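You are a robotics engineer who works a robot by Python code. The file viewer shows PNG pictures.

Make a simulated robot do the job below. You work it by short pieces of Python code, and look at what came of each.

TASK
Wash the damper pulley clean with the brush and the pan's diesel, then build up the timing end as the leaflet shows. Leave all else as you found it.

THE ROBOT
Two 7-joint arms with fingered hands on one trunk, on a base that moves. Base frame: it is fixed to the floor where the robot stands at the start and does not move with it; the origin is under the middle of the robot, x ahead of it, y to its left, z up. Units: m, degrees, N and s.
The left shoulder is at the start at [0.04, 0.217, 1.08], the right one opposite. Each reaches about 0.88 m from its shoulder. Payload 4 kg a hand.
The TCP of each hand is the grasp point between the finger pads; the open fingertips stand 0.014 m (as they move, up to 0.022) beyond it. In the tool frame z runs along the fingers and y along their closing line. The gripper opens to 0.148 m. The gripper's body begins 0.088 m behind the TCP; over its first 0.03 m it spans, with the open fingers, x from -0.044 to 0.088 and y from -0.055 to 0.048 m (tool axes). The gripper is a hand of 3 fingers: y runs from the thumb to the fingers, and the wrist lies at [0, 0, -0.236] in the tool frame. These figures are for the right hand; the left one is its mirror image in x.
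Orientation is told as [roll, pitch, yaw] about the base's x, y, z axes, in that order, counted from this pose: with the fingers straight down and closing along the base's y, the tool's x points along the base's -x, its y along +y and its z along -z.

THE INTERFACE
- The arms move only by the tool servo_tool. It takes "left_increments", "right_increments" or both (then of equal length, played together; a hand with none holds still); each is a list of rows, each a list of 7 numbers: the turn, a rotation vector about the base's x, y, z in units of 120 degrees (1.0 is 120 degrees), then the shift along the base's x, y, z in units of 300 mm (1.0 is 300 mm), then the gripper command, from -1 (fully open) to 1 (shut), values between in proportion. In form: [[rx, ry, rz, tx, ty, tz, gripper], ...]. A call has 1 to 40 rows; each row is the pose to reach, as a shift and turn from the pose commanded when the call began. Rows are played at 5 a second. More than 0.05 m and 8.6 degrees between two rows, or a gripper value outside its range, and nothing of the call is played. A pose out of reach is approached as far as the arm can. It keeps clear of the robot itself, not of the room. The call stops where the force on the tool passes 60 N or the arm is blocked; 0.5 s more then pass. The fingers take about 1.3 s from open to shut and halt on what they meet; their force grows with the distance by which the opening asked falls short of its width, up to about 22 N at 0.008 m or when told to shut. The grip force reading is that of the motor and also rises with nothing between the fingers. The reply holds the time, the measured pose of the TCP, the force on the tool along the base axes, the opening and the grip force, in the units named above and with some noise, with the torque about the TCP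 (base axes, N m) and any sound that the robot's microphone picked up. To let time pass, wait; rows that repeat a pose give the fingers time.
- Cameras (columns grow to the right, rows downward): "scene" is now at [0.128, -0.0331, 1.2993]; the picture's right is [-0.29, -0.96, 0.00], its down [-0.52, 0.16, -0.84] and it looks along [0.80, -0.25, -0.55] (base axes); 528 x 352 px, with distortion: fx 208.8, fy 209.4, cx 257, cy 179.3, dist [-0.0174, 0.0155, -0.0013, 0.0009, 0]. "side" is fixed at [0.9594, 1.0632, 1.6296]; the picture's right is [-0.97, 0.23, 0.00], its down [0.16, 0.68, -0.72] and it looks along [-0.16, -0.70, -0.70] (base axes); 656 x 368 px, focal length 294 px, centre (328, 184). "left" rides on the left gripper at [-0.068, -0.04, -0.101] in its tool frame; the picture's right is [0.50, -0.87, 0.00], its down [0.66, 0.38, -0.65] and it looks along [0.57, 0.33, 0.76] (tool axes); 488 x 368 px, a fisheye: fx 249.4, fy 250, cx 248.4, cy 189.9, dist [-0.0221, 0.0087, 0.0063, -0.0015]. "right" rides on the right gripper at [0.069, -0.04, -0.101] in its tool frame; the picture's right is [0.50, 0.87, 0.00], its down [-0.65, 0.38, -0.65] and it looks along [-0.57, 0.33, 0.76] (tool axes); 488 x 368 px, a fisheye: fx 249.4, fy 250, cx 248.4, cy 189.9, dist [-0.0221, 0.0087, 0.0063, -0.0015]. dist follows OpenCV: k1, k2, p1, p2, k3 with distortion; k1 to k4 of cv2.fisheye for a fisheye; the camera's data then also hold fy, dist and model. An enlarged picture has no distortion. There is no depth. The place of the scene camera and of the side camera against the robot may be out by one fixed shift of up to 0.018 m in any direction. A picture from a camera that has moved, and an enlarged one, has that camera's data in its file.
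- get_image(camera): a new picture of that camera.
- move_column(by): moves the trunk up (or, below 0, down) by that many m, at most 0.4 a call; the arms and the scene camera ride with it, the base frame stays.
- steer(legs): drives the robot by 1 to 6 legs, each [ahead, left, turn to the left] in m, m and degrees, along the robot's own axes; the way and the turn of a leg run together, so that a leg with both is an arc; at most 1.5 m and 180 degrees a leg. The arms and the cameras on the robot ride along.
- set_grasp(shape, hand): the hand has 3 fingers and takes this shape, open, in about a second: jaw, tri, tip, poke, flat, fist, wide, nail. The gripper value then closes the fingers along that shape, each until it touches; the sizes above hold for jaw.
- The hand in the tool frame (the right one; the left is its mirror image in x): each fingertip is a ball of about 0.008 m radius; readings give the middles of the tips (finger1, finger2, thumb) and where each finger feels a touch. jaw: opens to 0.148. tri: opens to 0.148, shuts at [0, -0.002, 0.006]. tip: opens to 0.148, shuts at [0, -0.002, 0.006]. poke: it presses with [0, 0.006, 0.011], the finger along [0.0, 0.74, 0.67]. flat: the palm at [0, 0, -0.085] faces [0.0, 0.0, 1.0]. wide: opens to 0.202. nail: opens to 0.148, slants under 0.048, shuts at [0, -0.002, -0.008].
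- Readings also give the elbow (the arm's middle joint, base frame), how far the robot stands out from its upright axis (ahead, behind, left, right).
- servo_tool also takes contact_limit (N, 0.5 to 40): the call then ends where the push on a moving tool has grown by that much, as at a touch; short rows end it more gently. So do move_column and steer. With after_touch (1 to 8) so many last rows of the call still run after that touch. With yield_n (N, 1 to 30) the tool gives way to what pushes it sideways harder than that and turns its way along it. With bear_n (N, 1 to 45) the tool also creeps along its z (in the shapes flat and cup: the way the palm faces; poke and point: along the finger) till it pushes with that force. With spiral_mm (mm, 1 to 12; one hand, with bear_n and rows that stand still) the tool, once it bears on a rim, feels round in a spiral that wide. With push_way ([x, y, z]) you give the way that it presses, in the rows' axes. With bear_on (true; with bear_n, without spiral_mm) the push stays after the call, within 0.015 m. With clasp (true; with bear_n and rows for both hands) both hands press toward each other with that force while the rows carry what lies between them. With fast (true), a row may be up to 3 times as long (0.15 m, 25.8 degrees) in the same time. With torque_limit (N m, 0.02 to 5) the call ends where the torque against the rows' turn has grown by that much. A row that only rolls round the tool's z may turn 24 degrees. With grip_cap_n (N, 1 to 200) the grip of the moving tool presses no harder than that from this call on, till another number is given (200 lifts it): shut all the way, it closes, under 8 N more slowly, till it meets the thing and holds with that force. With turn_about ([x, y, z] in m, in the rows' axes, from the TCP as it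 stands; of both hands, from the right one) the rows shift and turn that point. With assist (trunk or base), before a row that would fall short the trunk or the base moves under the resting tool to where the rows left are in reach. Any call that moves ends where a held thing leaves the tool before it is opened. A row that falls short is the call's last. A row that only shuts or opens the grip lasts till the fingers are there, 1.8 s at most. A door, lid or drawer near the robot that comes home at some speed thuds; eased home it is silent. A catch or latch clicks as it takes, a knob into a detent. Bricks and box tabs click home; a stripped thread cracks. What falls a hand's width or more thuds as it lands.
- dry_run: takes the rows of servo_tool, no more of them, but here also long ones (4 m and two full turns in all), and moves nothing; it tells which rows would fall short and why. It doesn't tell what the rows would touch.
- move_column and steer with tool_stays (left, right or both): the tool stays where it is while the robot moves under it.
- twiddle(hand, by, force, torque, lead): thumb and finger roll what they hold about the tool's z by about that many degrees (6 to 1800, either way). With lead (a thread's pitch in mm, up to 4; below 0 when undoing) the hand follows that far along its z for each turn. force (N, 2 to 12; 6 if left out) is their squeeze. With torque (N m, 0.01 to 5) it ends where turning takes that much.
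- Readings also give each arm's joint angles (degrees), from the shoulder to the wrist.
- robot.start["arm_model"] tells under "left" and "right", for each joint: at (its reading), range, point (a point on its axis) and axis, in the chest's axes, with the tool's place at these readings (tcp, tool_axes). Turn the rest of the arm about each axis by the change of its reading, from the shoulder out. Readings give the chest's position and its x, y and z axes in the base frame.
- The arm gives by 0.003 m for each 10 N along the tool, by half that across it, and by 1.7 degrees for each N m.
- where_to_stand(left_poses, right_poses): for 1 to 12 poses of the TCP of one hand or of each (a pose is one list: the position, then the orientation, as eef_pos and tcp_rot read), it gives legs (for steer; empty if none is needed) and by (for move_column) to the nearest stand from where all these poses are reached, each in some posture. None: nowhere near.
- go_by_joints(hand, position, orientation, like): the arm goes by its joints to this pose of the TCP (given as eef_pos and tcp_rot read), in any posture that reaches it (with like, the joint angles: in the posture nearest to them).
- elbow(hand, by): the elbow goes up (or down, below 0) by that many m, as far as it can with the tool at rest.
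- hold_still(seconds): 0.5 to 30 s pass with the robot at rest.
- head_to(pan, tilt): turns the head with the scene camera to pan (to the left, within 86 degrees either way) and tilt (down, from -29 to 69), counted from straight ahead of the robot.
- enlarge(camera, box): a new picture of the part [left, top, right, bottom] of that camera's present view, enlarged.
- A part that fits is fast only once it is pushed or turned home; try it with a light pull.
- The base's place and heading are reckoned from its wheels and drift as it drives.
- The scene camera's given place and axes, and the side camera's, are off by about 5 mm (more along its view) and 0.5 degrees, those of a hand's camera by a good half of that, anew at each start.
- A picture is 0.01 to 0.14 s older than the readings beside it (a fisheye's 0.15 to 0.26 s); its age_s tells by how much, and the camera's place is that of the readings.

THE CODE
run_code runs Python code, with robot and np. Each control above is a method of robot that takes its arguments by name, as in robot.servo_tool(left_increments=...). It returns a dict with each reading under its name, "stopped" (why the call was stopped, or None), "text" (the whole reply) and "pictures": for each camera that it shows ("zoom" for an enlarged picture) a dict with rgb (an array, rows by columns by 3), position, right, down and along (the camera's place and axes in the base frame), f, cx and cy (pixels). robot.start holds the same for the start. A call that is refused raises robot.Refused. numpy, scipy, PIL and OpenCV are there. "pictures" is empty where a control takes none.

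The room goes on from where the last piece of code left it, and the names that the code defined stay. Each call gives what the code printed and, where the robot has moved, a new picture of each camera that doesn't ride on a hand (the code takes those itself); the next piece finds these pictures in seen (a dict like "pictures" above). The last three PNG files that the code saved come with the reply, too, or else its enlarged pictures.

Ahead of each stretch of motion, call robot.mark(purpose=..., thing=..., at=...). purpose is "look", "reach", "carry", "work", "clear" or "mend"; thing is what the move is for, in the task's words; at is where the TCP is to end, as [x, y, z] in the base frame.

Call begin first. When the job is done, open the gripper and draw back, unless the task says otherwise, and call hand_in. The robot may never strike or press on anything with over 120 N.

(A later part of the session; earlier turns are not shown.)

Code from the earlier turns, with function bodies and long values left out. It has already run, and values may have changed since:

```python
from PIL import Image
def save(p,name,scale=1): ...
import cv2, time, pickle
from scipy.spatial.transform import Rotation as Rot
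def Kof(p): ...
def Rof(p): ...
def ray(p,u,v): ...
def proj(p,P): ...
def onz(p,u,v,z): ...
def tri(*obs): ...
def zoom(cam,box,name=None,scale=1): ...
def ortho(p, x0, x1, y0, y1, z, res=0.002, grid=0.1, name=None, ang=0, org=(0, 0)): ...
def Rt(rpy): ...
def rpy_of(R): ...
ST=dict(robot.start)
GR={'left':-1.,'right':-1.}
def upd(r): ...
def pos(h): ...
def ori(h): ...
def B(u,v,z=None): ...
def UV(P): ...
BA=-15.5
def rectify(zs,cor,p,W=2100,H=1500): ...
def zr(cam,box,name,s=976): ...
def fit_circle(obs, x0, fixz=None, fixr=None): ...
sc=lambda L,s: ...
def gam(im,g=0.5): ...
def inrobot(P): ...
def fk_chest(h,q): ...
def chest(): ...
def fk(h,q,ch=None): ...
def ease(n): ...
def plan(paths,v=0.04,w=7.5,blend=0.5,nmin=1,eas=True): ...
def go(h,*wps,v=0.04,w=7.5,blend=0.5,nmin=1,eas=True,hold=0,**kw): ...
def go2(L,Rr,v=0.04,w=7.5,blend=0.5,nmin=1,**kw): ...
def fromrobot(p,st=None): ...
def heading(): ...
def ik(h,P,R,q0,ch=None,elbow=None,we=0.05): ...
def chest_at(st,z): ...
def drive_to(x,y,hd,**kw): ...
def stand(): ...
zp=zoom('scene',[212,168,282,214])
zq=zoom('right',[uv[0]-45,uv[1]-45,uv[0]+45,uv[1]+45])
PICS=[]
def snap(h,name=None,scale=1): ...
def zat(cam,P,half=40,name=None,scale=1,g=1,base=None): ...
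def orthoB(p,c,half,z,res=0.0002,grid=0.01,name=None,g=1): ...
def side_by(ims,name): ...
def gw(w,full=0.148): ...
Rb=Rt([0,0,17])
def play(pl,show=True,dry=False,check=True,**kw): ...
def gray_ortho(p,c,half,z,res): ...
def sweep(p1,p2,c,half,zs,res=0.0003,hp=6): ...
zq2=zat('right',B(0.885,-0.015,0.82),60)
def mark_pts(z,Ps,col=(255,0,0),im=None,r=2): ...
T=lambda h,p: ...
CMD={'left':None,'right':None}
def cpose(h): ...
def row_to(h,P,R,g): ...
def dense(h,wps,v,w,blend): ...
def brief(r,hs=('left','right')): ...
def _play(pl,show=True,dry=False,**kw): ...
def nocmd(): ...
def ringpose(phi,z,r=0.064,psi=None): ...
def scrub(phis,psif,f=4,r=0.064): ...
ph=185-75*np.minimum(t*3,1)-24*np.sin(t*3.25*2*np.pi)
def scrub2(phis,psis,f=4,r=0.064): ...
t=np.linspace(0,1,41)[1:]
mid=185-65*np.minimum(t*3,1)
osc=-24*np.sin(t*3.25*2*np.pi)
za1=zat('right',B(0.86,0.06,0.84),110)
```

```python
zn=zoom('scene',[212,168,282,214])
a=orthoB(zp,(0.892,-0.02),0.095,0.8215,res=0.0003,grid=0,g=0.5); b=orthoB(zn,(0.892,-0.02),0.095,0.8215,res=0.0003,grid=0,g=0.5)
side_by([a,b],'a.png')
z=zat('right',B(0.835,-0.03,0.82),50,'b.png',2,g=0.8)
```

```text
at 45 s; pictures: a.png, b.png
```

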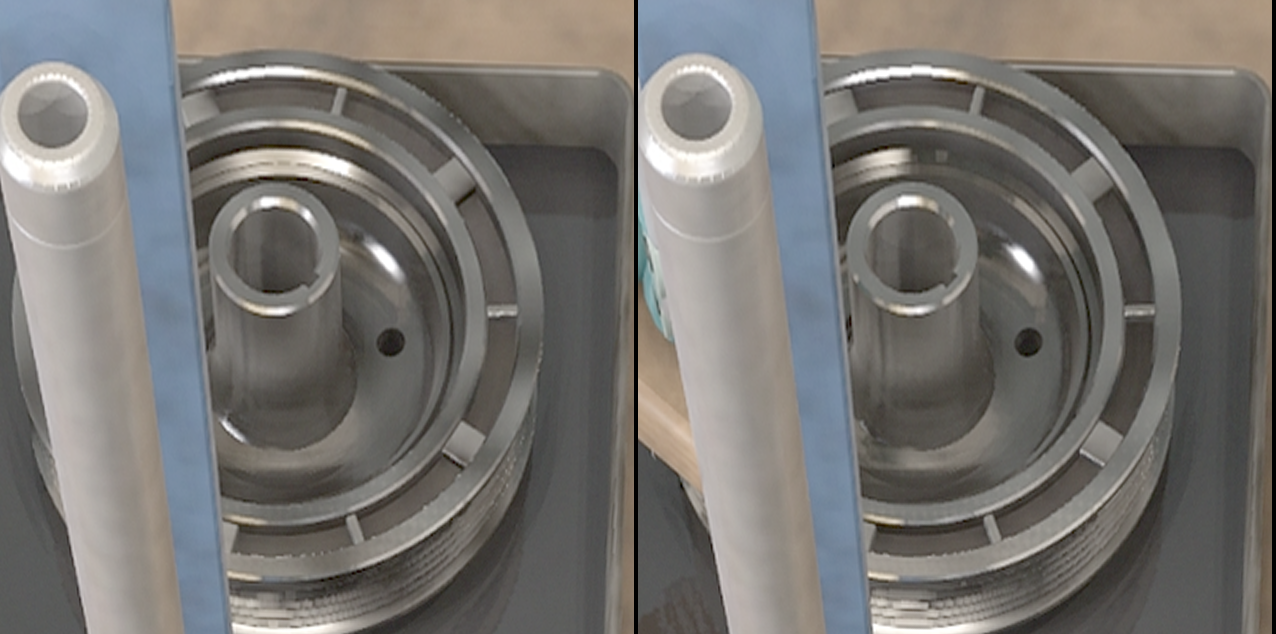

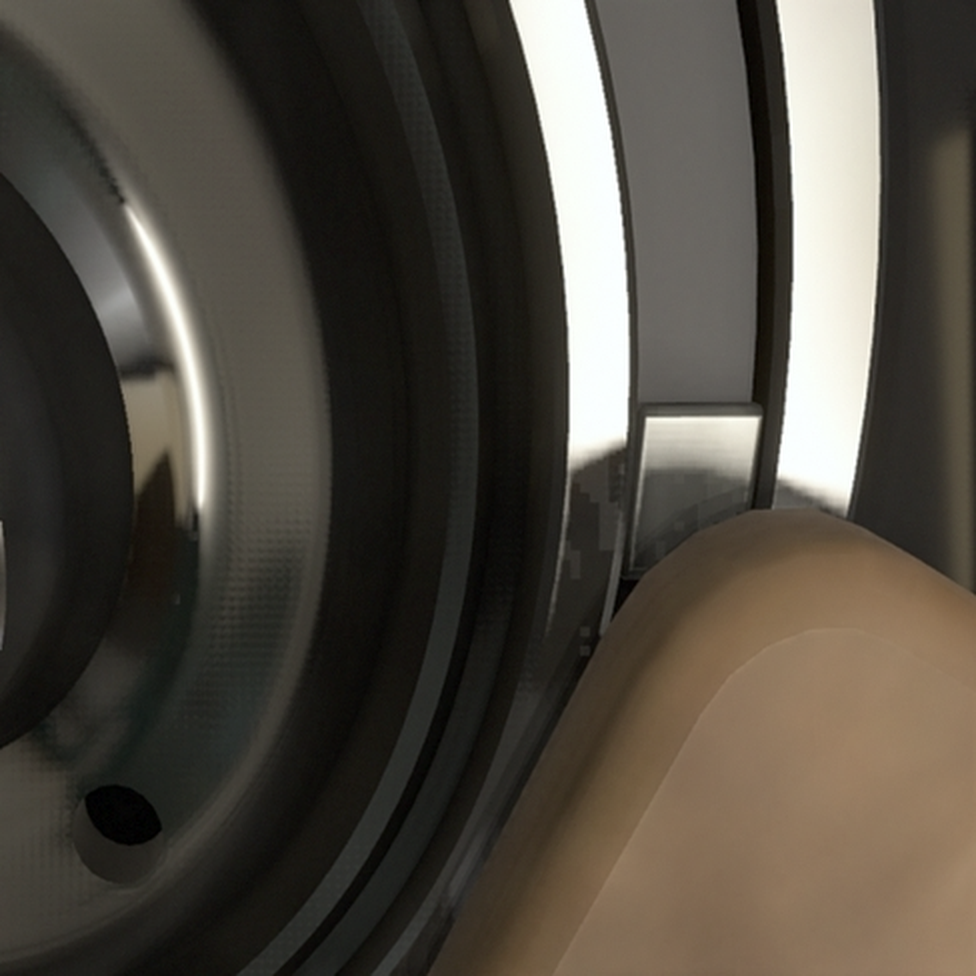

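```python
robot.mark(purpose='mend',thing='brush that slipped',at=list(B(0.843,0.061,0.846)))
p0=pos('right'); Rb2=Rt([0,0,33]); c=B(0.8487,0.0548,0.875); GR['right']=1.0
r=go('right',(p0+[0,0,0.016],None,1.0),(c+0.0087*Rb2[:,1],Rb2,gw(0.07)),v=0.015)
zb5=zat('right',B(0.85,0.055,0.85),110)
side_by([orthoB(zb5,(0.85,0.055),0.07,0.851,res=0.00025,grid=0.01,g=0.6)],'a.png')
print(ST['right_fingertips'])
```

```text
t=46.0 stop=None
 right uvz=[0.8392 0.0577 0.8703] rot=[0.0, 0.1, 33.2] F=[-0.4, -0.2, -0.4] T=[-0.01, -0.02, 0.02] w=0.0692 gf=0.0 el=[ 0.74 -0.2   1.16]
[[0.0366, 0.0223, 0.0059], [-0.0373, 0.0209, 0.006], [0.0001, -0.0431, 0.0059]]
at 46 s; pictures: scene, side, a.png
```

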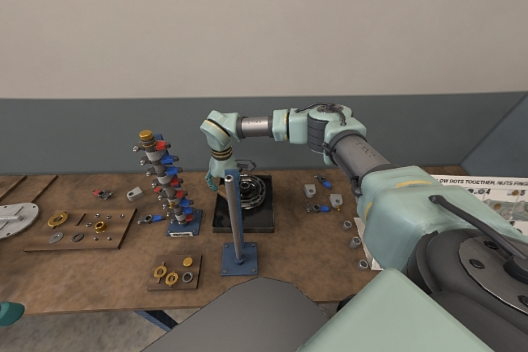

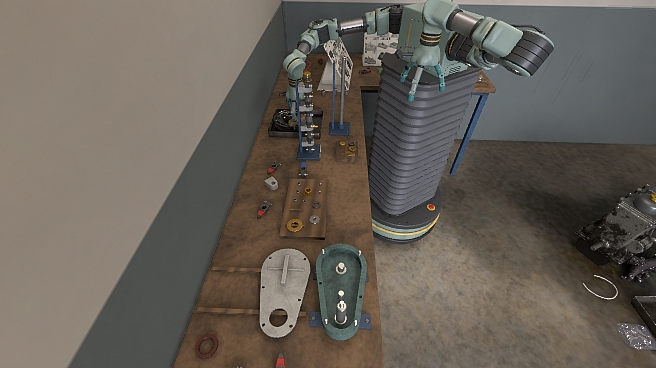

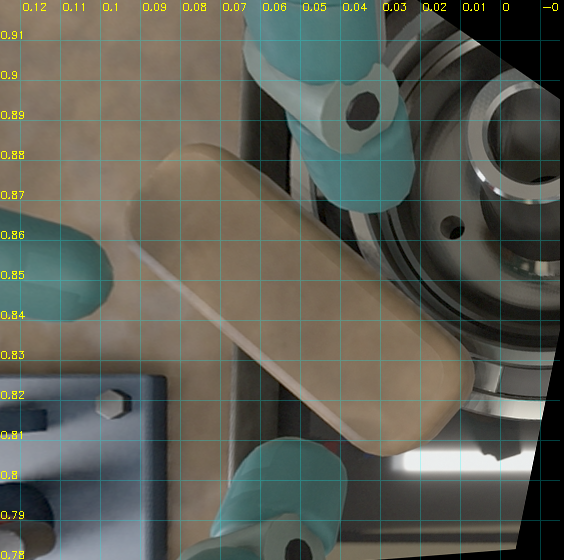

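```python
def force(h): return np.array(ST.get(h+'_mean force',None) if ST.get('_mean_'+h) else ST[h+'_ft_force'],float)
def upd(r):
    for h in('left','right'):
        if h+'_eef_pos' in r:
            ST['_mean_'+h]=(h+'_mean force') in r
            if h+'_touch' not in r: ST[h+'_touch']=None
    for k,v in r.items():
        if k!='pictures': ST[k]=v
    return r
def unloaded(h):
    F=force(h); a=ori(h)[:,2]
    if np.linalg.norm(F)<1.5: return pos(h),ori(h)
    d=0.0003*a*(a@F)+0.00015*(F-a*(a@F)); Tq=np.array(ST[h+'_ft_torque'])
    return pos(h)-d,Rot.from_rotvec(-np.radians(1.7)*Tq).as_matrix()@ori(h)
def cpose(h):
    c=CMD[h]; m=unloaded(h)
    if c is None: return m
    P=c[0] if np.linalg.norm(c[0]-m[0])<0.0015 or np.linalg.norm(force(h))>3 and np.linalg.norm(c[0]-m[0])<0.006 else m[0]
    R=c[1] if np.degrees(Rot.from_matrix(c[1]@m[1].T).magnitude())<(1.0 if np.linalg.norm(force(h))<3 else 3) else m[1]
    return P,R
def grip(h,g=1.0,cap=None,**kw):
    P,R=cpose(h)
    if cap is not None: kw['grip_cap_n']=cap
    return play({h:[(P,R,g)]},check=False,**kw)
upd(robot.get_image(camera='right'))
Rb2=Rt([0,0,32]); c=B(0.8455,0.052,0.8465)
r=go('right',(c+0.0087*Rb2[:,1],Rb2,gw(0.068)),v=0.015)
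r=grip('right',1.0,cap=12); print(r['right_fingertips'])
p=snap('right','a.png',1.5)
```

```text
t=46.8 stop=None
 right uvz=[0.8382 0.058  0.8454] rot=[0.1, 0.5, 32.3] F=[-0.7, 0.3, 0.5] T=[0.02, 0.02, 0.01] w=0.0683 gf=0.0 el=[ 0.74 -0.2   1.14]
t=48.3 stop=None
 right uvz=[0.8382 0.0582 0.8452] rot=[0.1, 0.5, 32.3] F=[0.07, -0.21, 0.02] T=[0.0, 0.02, 0.02] w=0.0443 gf=11.8 el=[ 0.74 -0.2   1.14]
   touch=[[0.0179, 0.0091, 0.004], [-0.0181, 0.0096, 0.0041], [-0.0001, -0.0258, 0.0055]]
[[0.0182, 0.0145, 0.0032], [-0.0183, 0.0146, 0.0028], [0.0, -0.0325, 0.0061]]
at 48 s; pictures: scene, side, a.png
```

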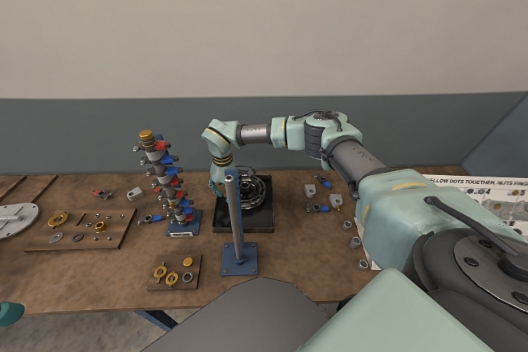

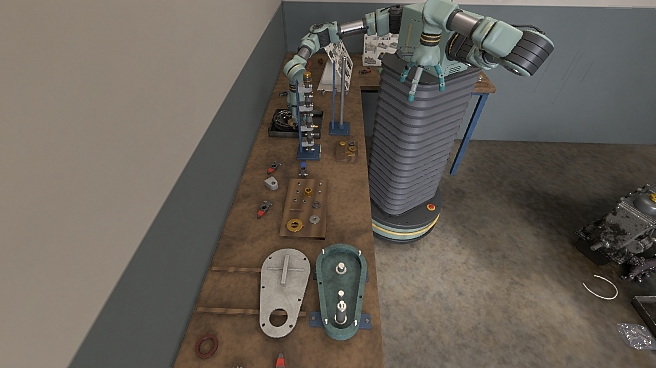

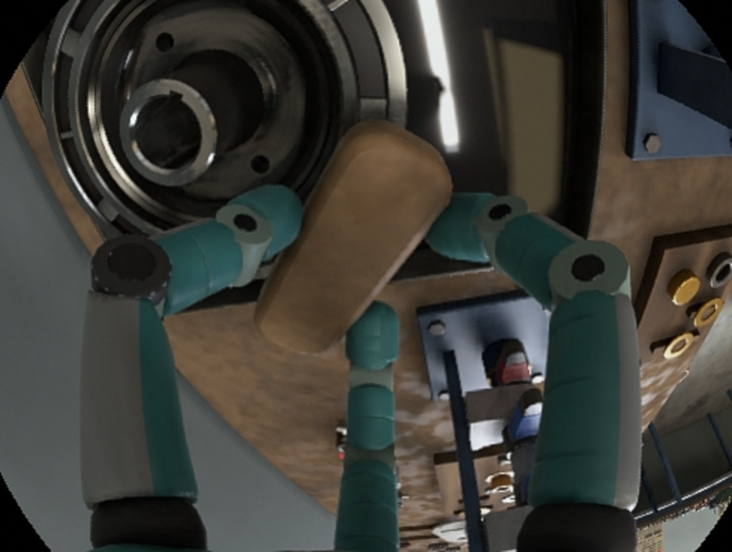

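```python
robot.mark(purpose='carry',thing='brush back to its place',at=[0.5739,-0.3705,0.794])
p0=pos('right'); Pb=np.array([0.5739,-0.3705,0.80])
r=go('right',(p0+[0,0,0.035],None),(B(0.81,-0.10,0.88),[0,0,24]),(Pb+[0.01,0,0.035],Rb),(Pb+[0,0,0.003],Rb),v=0.04,show=False)
r=go('right',(Pb+[0,0,-0.014],Rb),v=0.004,contact_limit=2)
robot.mark(purpose='clear',thing='brush',at=[0.5739,-0.3705,0.84])
r=grip('right',gw(0.07),show=False)
BRUSH_Z=pos('right')[2]
# hub top from two earlier views
side_by([orthoB(z,(0.892,-0.003),0.03,0.8435,res=0.00015,grid=0.01,g=0.6) for z in (zq,za1,PICS[-1])],'a.png')
```

```text
t=52.8 stop=stopped in row 5 (right hand): the force on the tool changed by as much as was asked; the commanded pose now lies on the row's line, as far along as the tool got
 right uvz=[ 0.6544 -0.2031  0.7948] rot=[0.1, 0.3, 17.6] F=[-0.6, -0.2, -0.8] T=[0.02, -0.02, -0.03] w=0.0431 gf=11.3 el=[ 0.65 -0.45  1.16]
   touch=[[0.0157, 0.008, 0.0041], [-0.017, 0.009, 0.0052], [-0.0003, -0.0281, 0.0058]]
  stopped in row 5 (right hand): the force on the tool changed by as much as was asked; the commanded pose now lies on the row's line, as far along as the tool got
at 54 s; pictures: scene, side, a.png
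```

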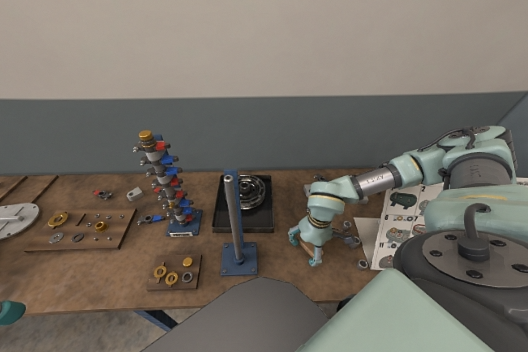

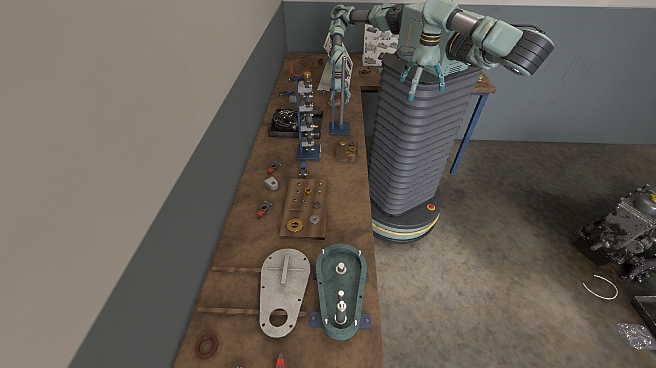

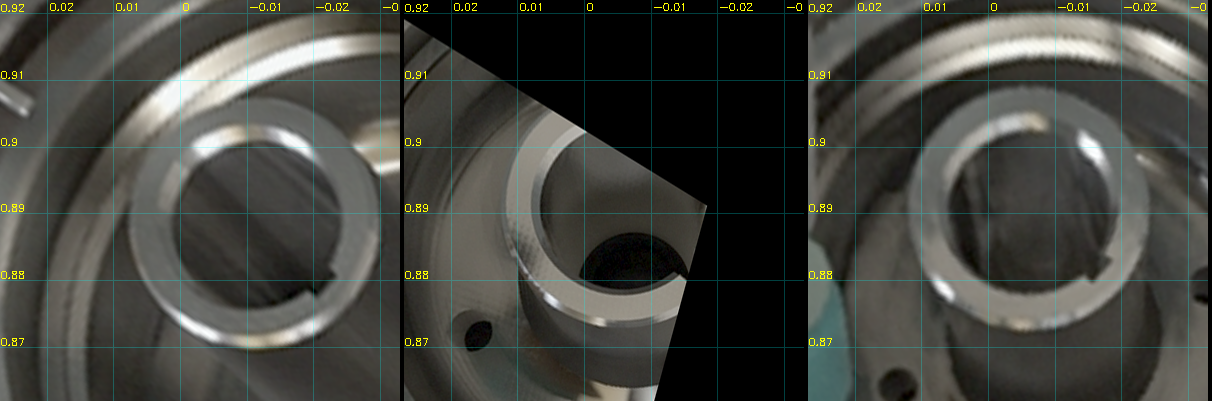

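```python
robot.mark(purpose='reach',thing='damper pulley hub',at=list(B(0.891,-0.006,0.825)))
p0=pos('right'); Rh=Rt([0,0,BA])
r=go('right',(p0+[0,0,0.04],None),(B(0.76,-0.15,0.885),[0,0,2]),(B(0.87,-0.03,0.885),Rh,gw(0.056)),(B(0.891,-0.006,0.866),Rh),v=0.04)
print(r['right_fingertips'],r['right_joint angles'])
zh1=zat('right',B(0.891,-0.006,0.8435),90)
side_by([orthoB(z,(0.892,-0.003),0.035,0.8435,res=0.00015,grid=0.01,g=0.6) for z in (zh1,PICS[-1])],'a.png')
```

```text
t=56.9 stop=None
 right uvz=[ 0.8892 -0.0056  0.8674] rot=[-0.2, 0.0, -15.6] F=[0.8, 0.5, -0.9] T=[-0.01, 0.04, -0.04] w=0.0543 gf=0.0 el=[ 0.74 -0.24  1.15]
[[0.0313, 0.018, 0.0056], [-0.0312, 0.0176, 0.0052], [-0.0008, -0.0355, 0.0061]] [74.0, 42.6, -83.2, 73.8, -131.0, 99.7, 123.7]
at 57 s; pictures: scene, side, a.png
```

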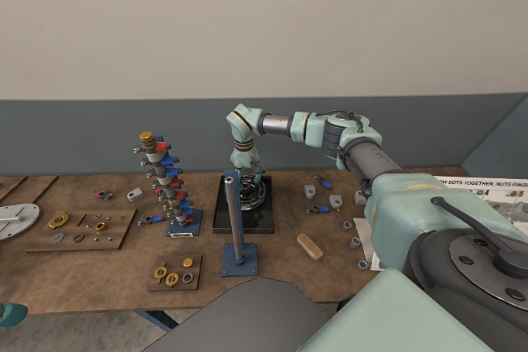

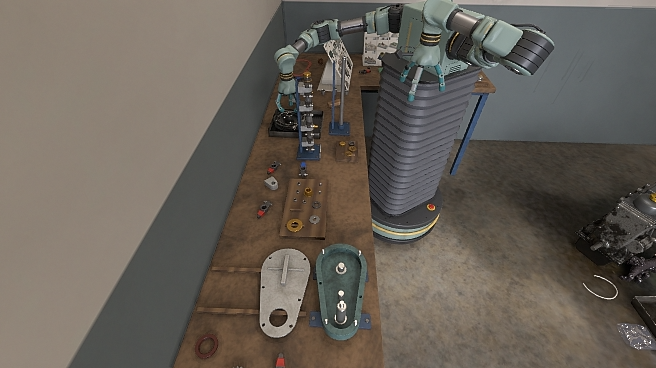

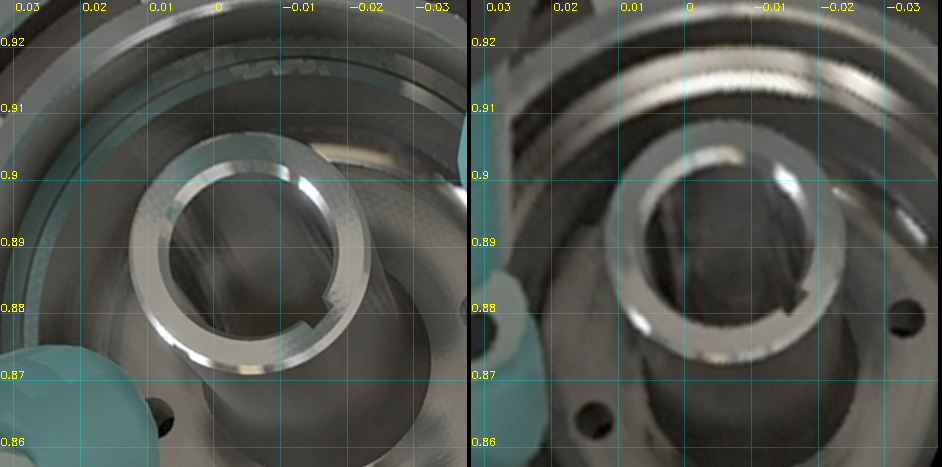

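```python
r=go('right',(B(0.8905,-0.005,0.845),Rh,gw(0.052)),(B(0.8905,-0.005,0.8245),Rh),v=0.012,contact_limit=4)
r=grip('right',1.0,cap=200); print(r['right_fingertips'])
robot.mark(purpose='carry',thing='damper pulley, to turn it over',at=list(B(0.86,-0.005,0.90)))
r=go('right',(cpose('right')[0]+[0,0,0.02],None),v=0.007,hold=3); print(r['right_fingertips'])
p=snap('right','a.png',1.5)
```

```text
t=59.1 stop=None
 right uvz=[ 0.891  -0.0057  0.8223] rot=[-0.2, 0.0, -15.9] F=[0.1, -0.8, 0.1] T=[0.01, -0.01, 0.01] w=0.0513 gf=0.1 el=[ 0.74 -0.23  1.12]
t=61.4 stop=None
 right uvz=[ 0.8915 -0.0065  0.8229] rot=[-0.1, 0.0, -16.0] F=[-0.26, 0.31, 0.17] T=[0.03, -0.04, 0.01] w=0.0301 gf=18.3 el=[ 0.74 -0.23  1.12]
   touch=[[0.0159, 0.0101, 0.0059], [-0.0201, 0.0113, 0.0059], [-0.0003, -0.0128, 0.0054]]
[[0.0212, 0.0104, 0.0059], [-0.0247, 0.0136, 0.0069], [0.0002, -0.0179, 0.0051]]
t=63.3 stop=stopped in row 7 (right hand): the held thing left the tool; the commanded pose is now the measured one
 right uvz=[ 0.8939 -0.0054  0.8534] rot=[0.1, -0.2, -16.0] F=[-0.57, -0.78, -12.28] T=[0.0, -0.06, 0.0] w=0.0073 gf=0.1 el=[ 0.74 -0.24  1.14]
  stopped in row 7 (right hand): the held thing left the tool; the commanded pose is now the measured one
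[[0.0117, 0.0068, 0.0059], [-0.0137, 0.0083, 0.0059], [-0.0007, -0.0099, 0.0056]]
at 63 s; pictures: scene, side, a.png
```

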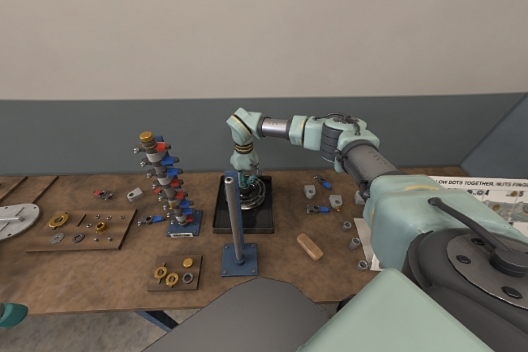

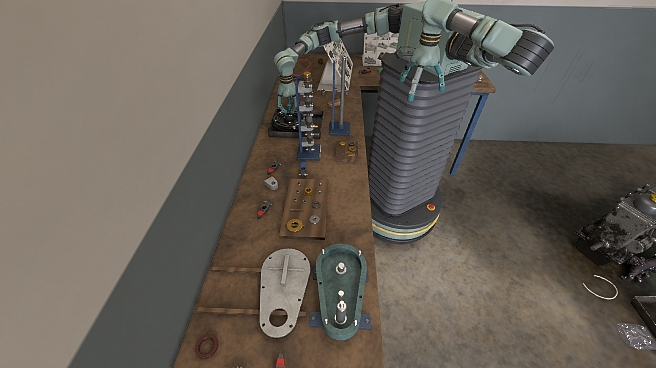

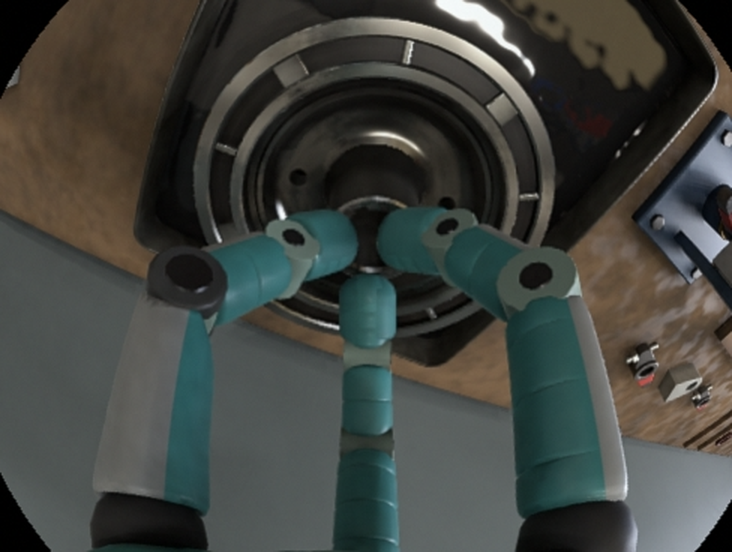

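```python
robot.mark(purpose='mend',thing='damper pulley, grip anew by its ring',at=list(B(0.891,-0.003,0.81)))
upd(robot.get_image(camera='right')); ST['_mean_right']=False; print(force('right'))
Rw=Rt([0,0,BA+30]); GR['right']=gw(0.008)
r=go('right',(pos('right')+[0,0,0.012],None),(B(0.891,-0.003,0.872),Rw,gw(0.10)),v=0.02,show=False)
r=upd(robot.set_grasp(shape='wide',hand='right')); GR['right']=-1; brief(r,('right',)); print(r['right_fingertips'])
pF=snap('right')
side_by([orthoB(pF,(0.89,-0.003),0.125,0.819,res=0.0003,grid=0.02,g=0.6)],'a.png')
zw=zat('side',pos('right'),(45,25),'b.png',1.6,g=0.7)
```

```text
[-0.4  0.3 -0.1]
t=66.3 stop=None
 right uvz=[ 0.8892 -0.0042  0.8721] rot=[-0.1, -0.1, 14.5] F=[0.8, -0.3, 0.6] T=[0.01, 0.03, 0.01] w=0.1896 gf=0.2 el=[ 0.74 -0.24  1.15]
[[0.0947, 0.0554, -0.0125], [-0.0956, 0.055, -0.0121], [0.0, -0.1082, -0.0101]]
at 66 s; pictures: scene, side, a.png, b.png
```

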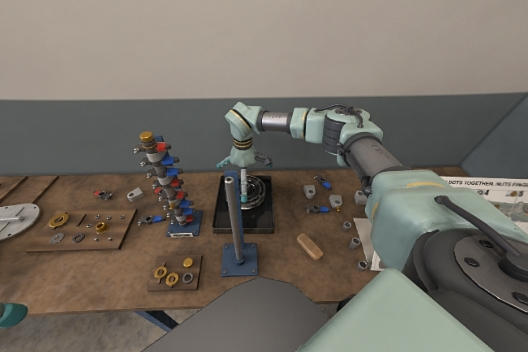

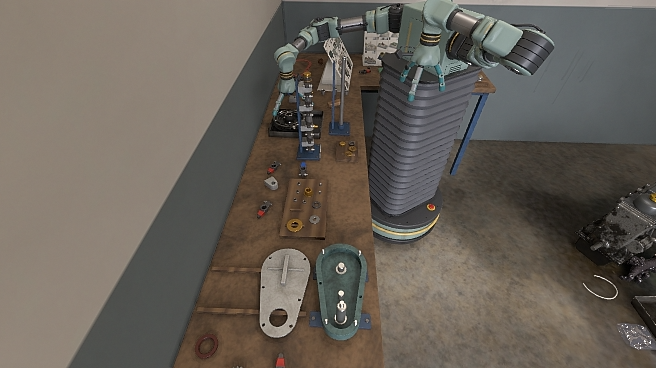

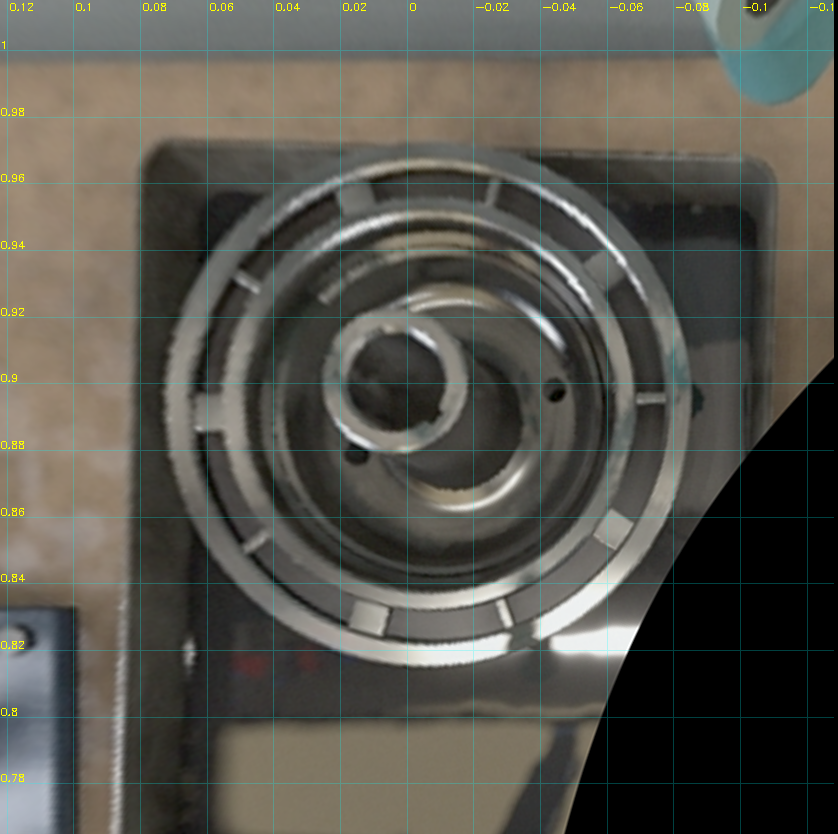

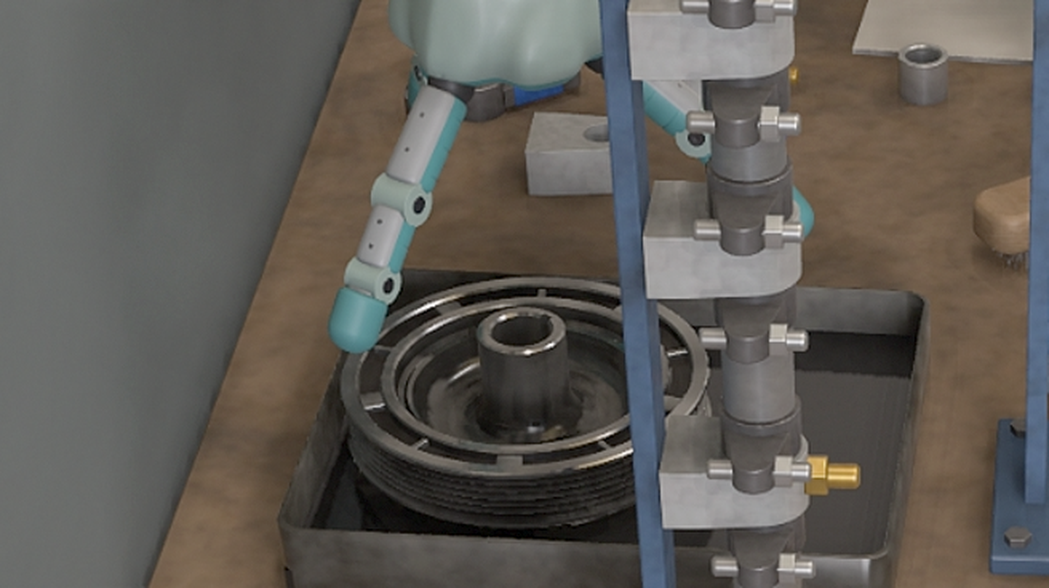

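```python
def circ(z,c,r,im=None,col=(255,0,0),s=1,n=120):
    im=(np.array(Image.fromarray(gam(z['rgb'],0.6)).resize((int(z['rgb'].shape[1]*s),int(z['rgb'].shape[0]*s)),Image.LANCZOS)) if im is None else im)
    a=np.linspace(0,2*np.pi,n); uv=proj(z,np.array(c)+r*np.stack([np.cos(a),np.sin(a),0*a],1))
    for u,v in uv:
        if abs(u)<5000 and abs(v)<5000: cv2.circle(im,(int((u+0.5)*s),int((v+0.5)*s)),1,col,-1)
    return im
ims=[]
for zz in (zq2,):
    im=None
    for hz,col in[(0.8165,(255,0,0)),(0.7965,(0,255,0)),(0.7865,(0,128,255))]: im=circ(zz,B(0.892,-0.003,hz),0.079,im,col,2.2)
    ims.append(im)
side_by(ims,'a.png')
```

```text
at 66 s; pictures: a.png
```

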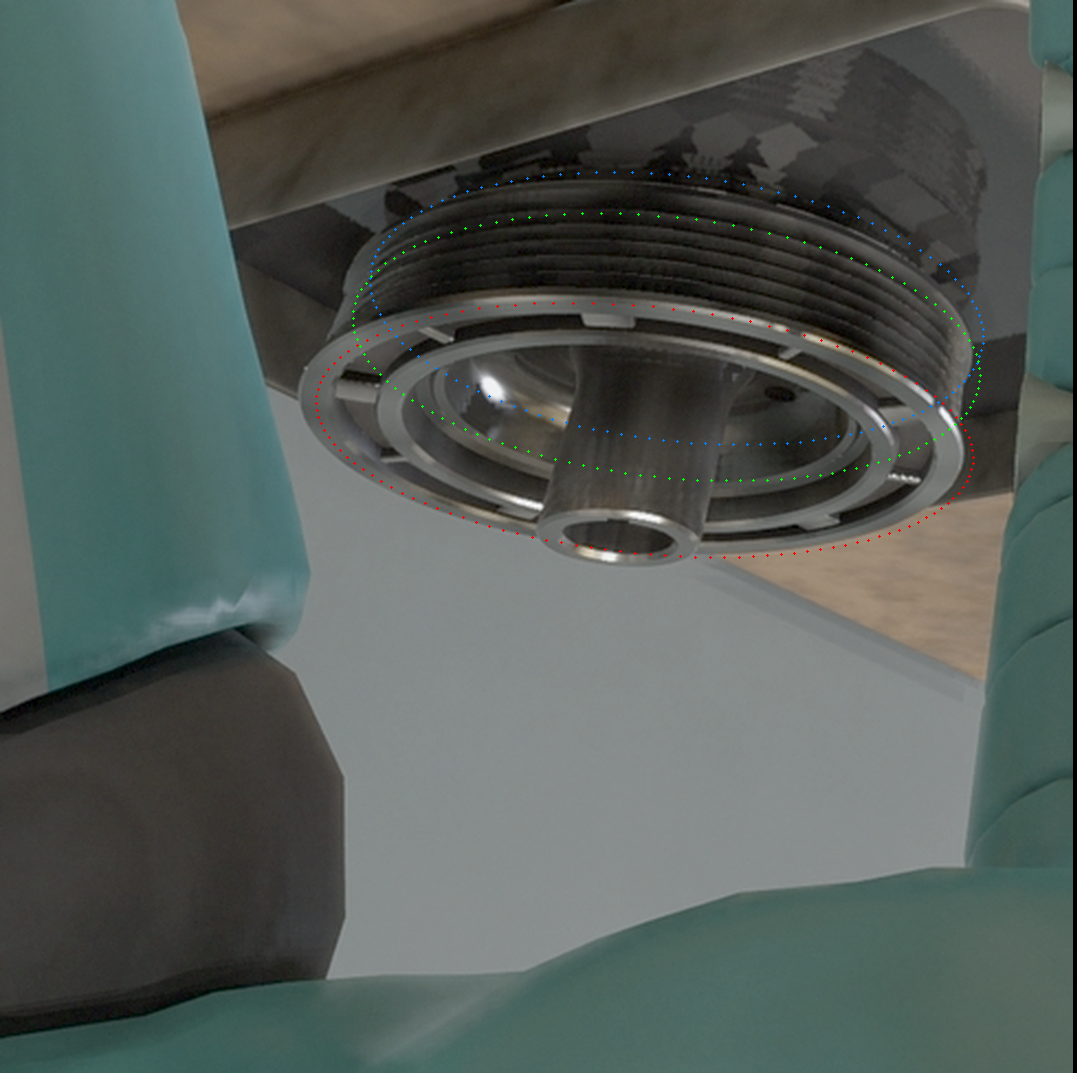

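```python
r=go('right',(B(0.8928,-0.007,0.838),Rw,-0.8),v=0.02); print(r['right_fingertips'])
ft=np.array(r['right_fingertips']); rr=np.hypot(ft[:,0],ft[:,1]); print(rr)
assert rr.min()>0.092
r=go('right',(B(0.8928,-0.007,0.808),Rw),v=0.012,contact_limit=4)
if not r['stopped']:
    r=grip('right',1.0); print(r['right_fingertips'])
    zw=zat('side',pos('right'),(45,25),'b.png',1.6,g=0.7)
    p=snap('right','a.png',1.5)
```

```text
t=68.0 stop=None
 right uvz=[ 0.8918 -0.0058  0.8388] rot=[-0.1, -0.1, 14.5] F=[-0.4, 0.2, -1.1] T=[-0.03, -0.01, -0.02] w=0.1825 gf=0.0 el=[ 0.74 -0.23  1.14]
[[0.0866, 0.0491, -0.0055], [-0.0846, 0.0488, -0.0051], [-0.0005, -0.0977, -0.0049]]
[0.0996 0.0977 0.0977]
t=69.9 stop=None
 right uvz=[ 0.8936 -0.0062  0.8074] rot=[-0.1, -0.1, 14.5] F=[0.2, -0.3, -0.2] T=[-0.02, 0.02, 0.01] w=0.1826 gf=0.1 el=[ 0.73 -0.23  1.12]
t=72.3 stop=None
 right uvz=[ 0.8931 -0.0065  0.8073] rot=[0.0, -0.2, 14.5] F=[-0.71, 0.19, 0.32] T=[0.01, -0.08, 0.04] w=0.1578 gf=22.3 el=[ 0.73 -0.23  1.12]
   touch=[[0.0674, 0.039, -0.0044], [-0.0747, 0.0433, -0.0027], [-0.0007, -0.0748, -0.0003]]
[[0.0728, 0.0412, 0.0038], [-0.0789, 0.045, -0.0022], [-0.0002, -0.0807, 0.0063]]
at 72 s; pictures: scene, side, b.png, a.png
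```

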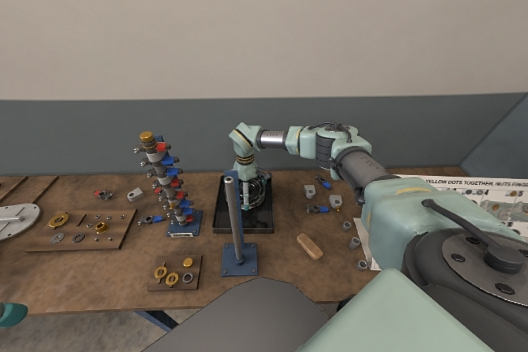

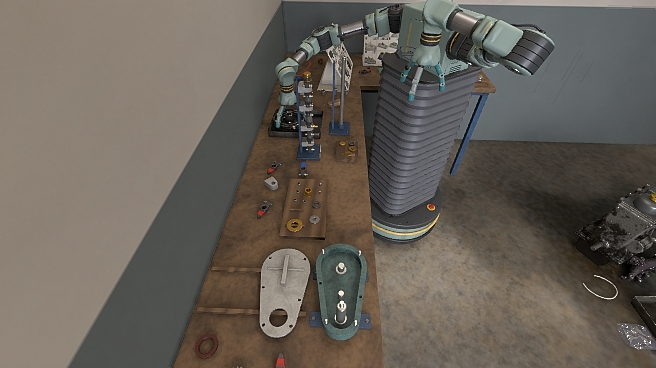

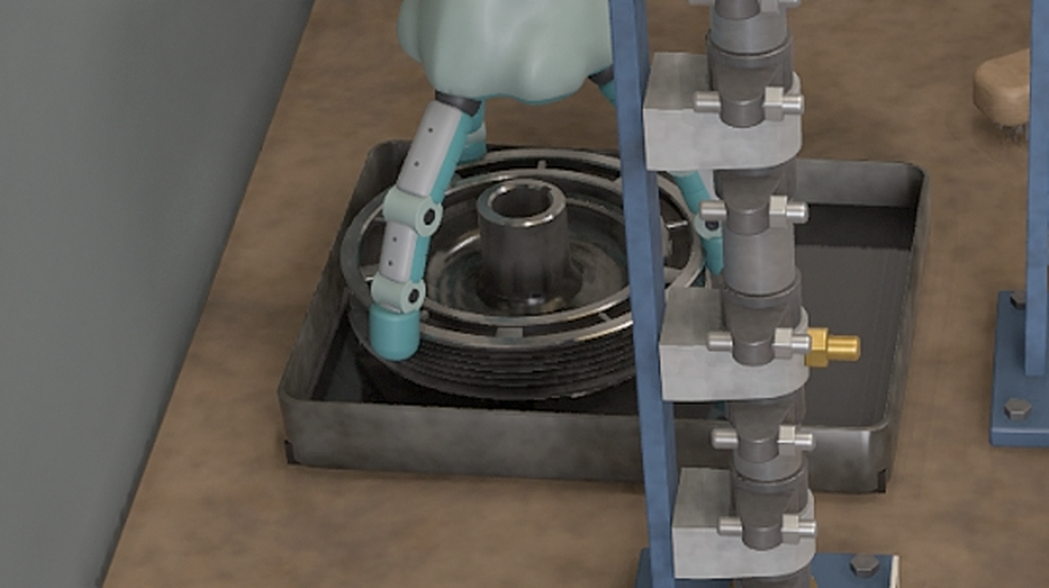

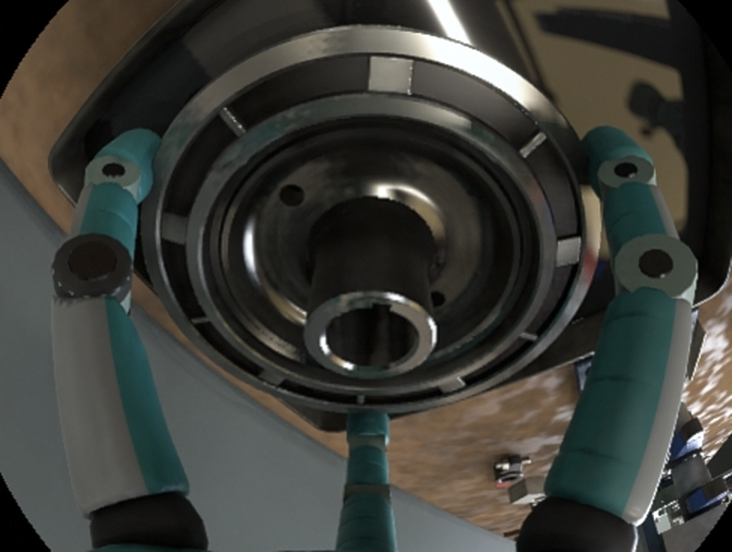

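```python
robot.mark(purpose='carry',thing='damper pulley, to turn it over',at=list(B(0.86,-0.005,0.90)))
pG0=PICS[-1]; tG0=r['right_touch']
r=go('right',(cpose('right')[0]+[0,0,0.010],None),v=0.003,hold=4); print(r['right_fingertips'])
pG1=snap('right')
def intool(p,z,half=0.1,res=0.0003,c=(0,0),grid=0.02,g=0.6):
    q=dict(p); R=p['Rt']; t=p['tcp']
    M=np.diag([1.,-1,-1])   # x up, -y left
    q['position']=M@R.T@(np.array(p['position'])-t)
    for k in('right','down','along'): q[k]=M@R.T@np.array(p[k])
    q['rgb']=gam(p['rgb'],g)
    return ortho(q,c[0]-half,c[0]+half,-c[1]-half,-c[1]+half,-z,res,grid)
side_by([intool(pG0,-0.0142,res=0.00035),intool(pG1,-0.0142,res=0.00035)],'a.png')
```

```text
t=74.2 stop=None
 right uvz=[ 0.8944 -0.0074  0.8102] rot=[0.0, -0.1, 14.6] F=[-0.12, 0.44, -19.47] T=[0.11, -0.02, 0.04] w=0.1522 gf=21.6 el=[ 0.73 -0.24  1.13]
   touch=[[0.0659, 0.0397, -0.0022], [-0.0745, 0.0427, -0.0003], [0.0002, -0.0755, -0.0006]]
[[0.0706, 0.0421, 0.0053], [-0.0794, 0.0449, -0.0003], [-0.0002, -0.0807, 0.0063]]
at 74 s; pictures: scene, side, a.png
```

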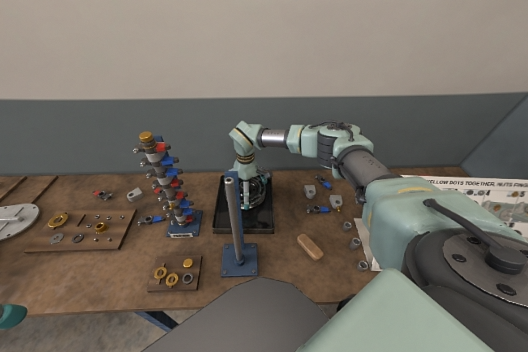

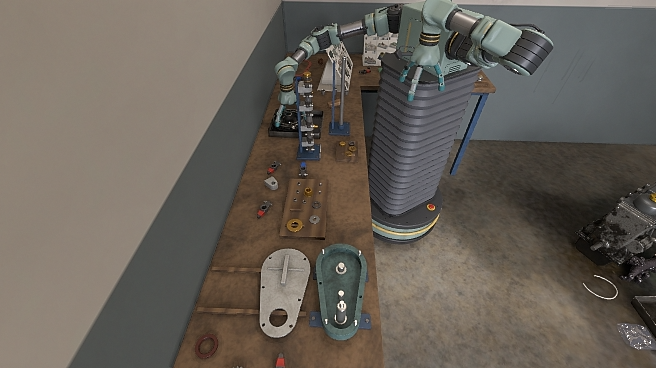

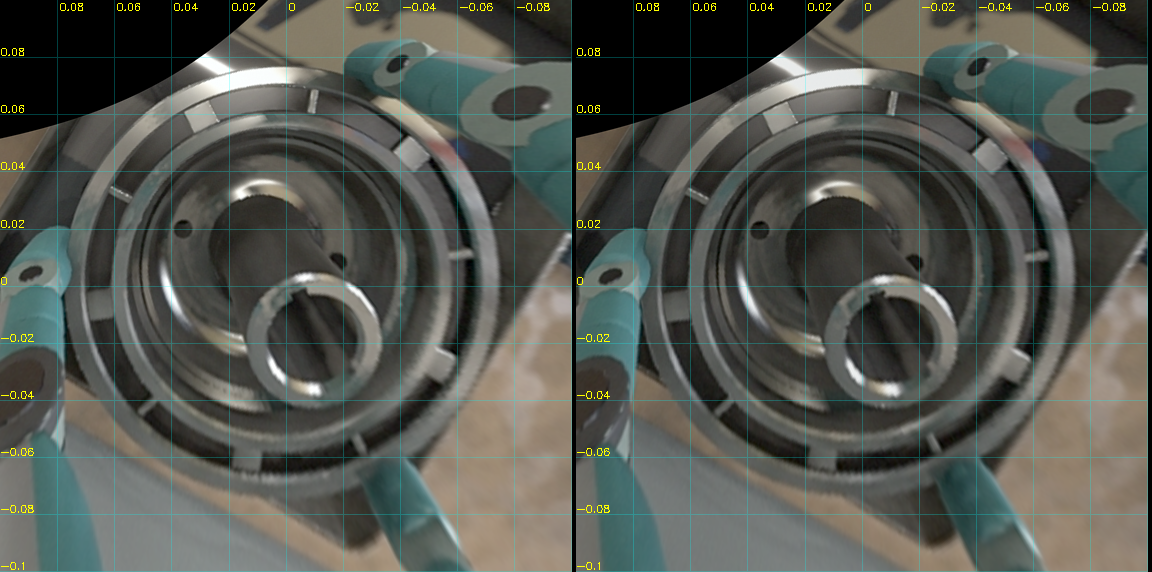

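```python
P,R=cpose('right'); print(UV(P))
r=go('right',(P+[0,0,0.016],None),v=0.004,hold=5); print(r['right_fingertips'])
pG2=snap('right')
side_by([intool(pG1,-0.0106,res=0.00035),intool(pG2,-0.0106,res=0.00035)],'a.png')
zw=zat('side',pos('right'),(45,25),'b.png',1.6,g=0.7)
```

```text
[ 0.8928 -0.007   0.818 ]
t=75.9 stop=stopped in row 7 (right hand): the held thing left the tool; the commanded pose is now the measured one
 right uvz=[ 0.8969 -0.0028  0.83  ] rot=[0.1, -0.3, 14.4] F=[2.5, 3.1, -5.6] T=[-0.07, 0.13, 0.0] w=0.0398 gf=22.2 el=[ 0.74 -0.23  1.13]
   touch=[[0.0099, 0.0054, -0.0007], [-0.0258, 0.0146, 0.0067], [-0.0024, -0.0147, 0.0017]]
  stopped in row 7 (right hand): the held thing left the tool; the commanded pose is now the measured one
[[0.0142, 0.0061, 0.0005], [-0.0296, 0.016, 0.0062], [0.0003, -0.0192, 0.0023]]
at 76 s; pictures: scene, side, a.png, b.png
```

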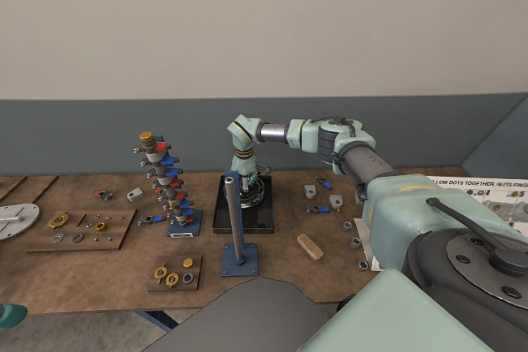

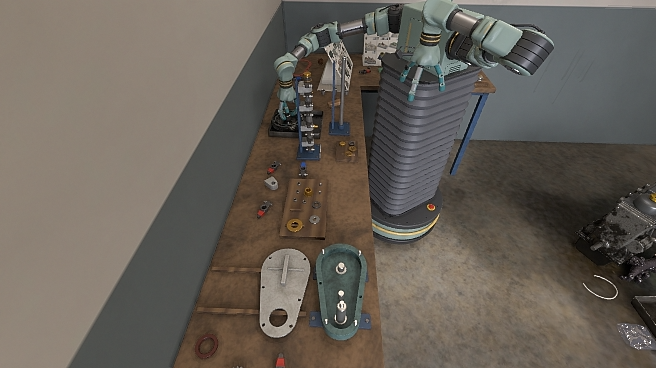

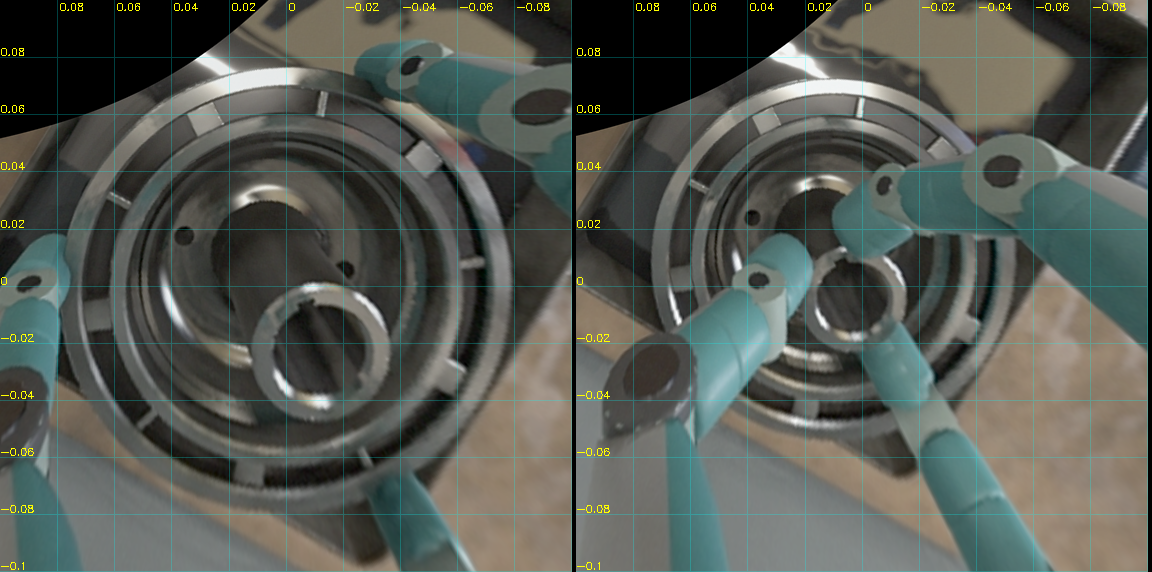

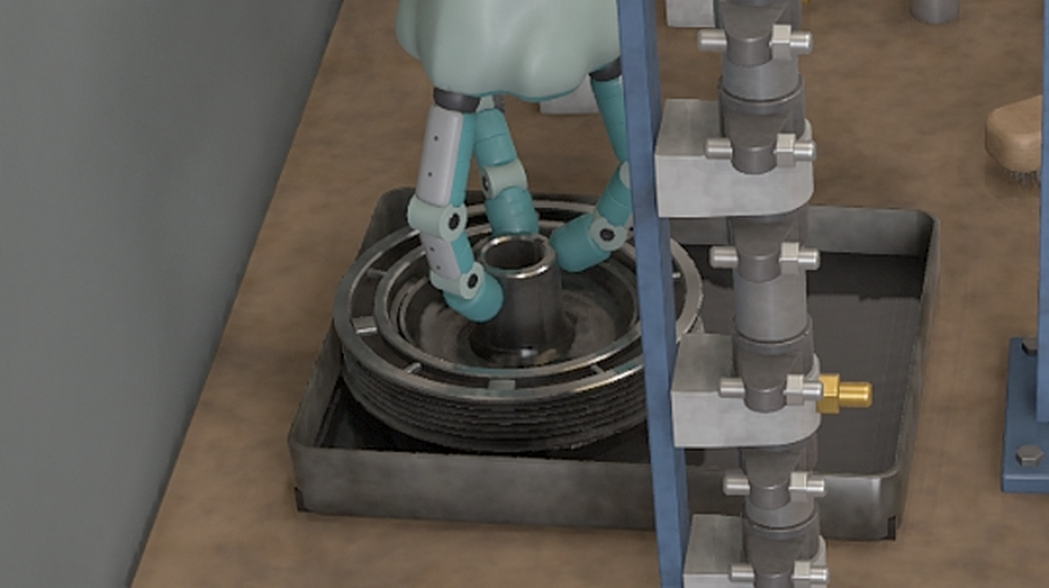

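```python
robot.mark(purpose='mend',thing='damper pulley, let go of the hub',at=list(pos('right')))
r=play({'right':[(pos('right'),ori('right'),gw(0.065,0.202))]},check=False); print(r['right_fingertips'])
robot.mark(purpose='look',thing='timing gears on the left of the bench',at=list(pos('right')))
r=upd(robot.head_to(pan=25,tilt=35))
S3=snap('scene','a.png',2)
```

```text
t=77.5 stop=None
 right uvz=[ 0.8956 -0.0044  0.8294] rot=[0.0, -0.3, 14.3] F=[-0.1, -0.7, 0.4] T=[0.02, -0.01, -0.02] w=0.0646 gf=0.1 el=[ 0.74 -0.23  1.14]
[[0.0341, 0.0191, 0.0058], [-0.0348, 0.0204, 0.0053], [0.0006, -0.0403, 0.0054]]
at 79 s; pictures: scene, side, a.png
```

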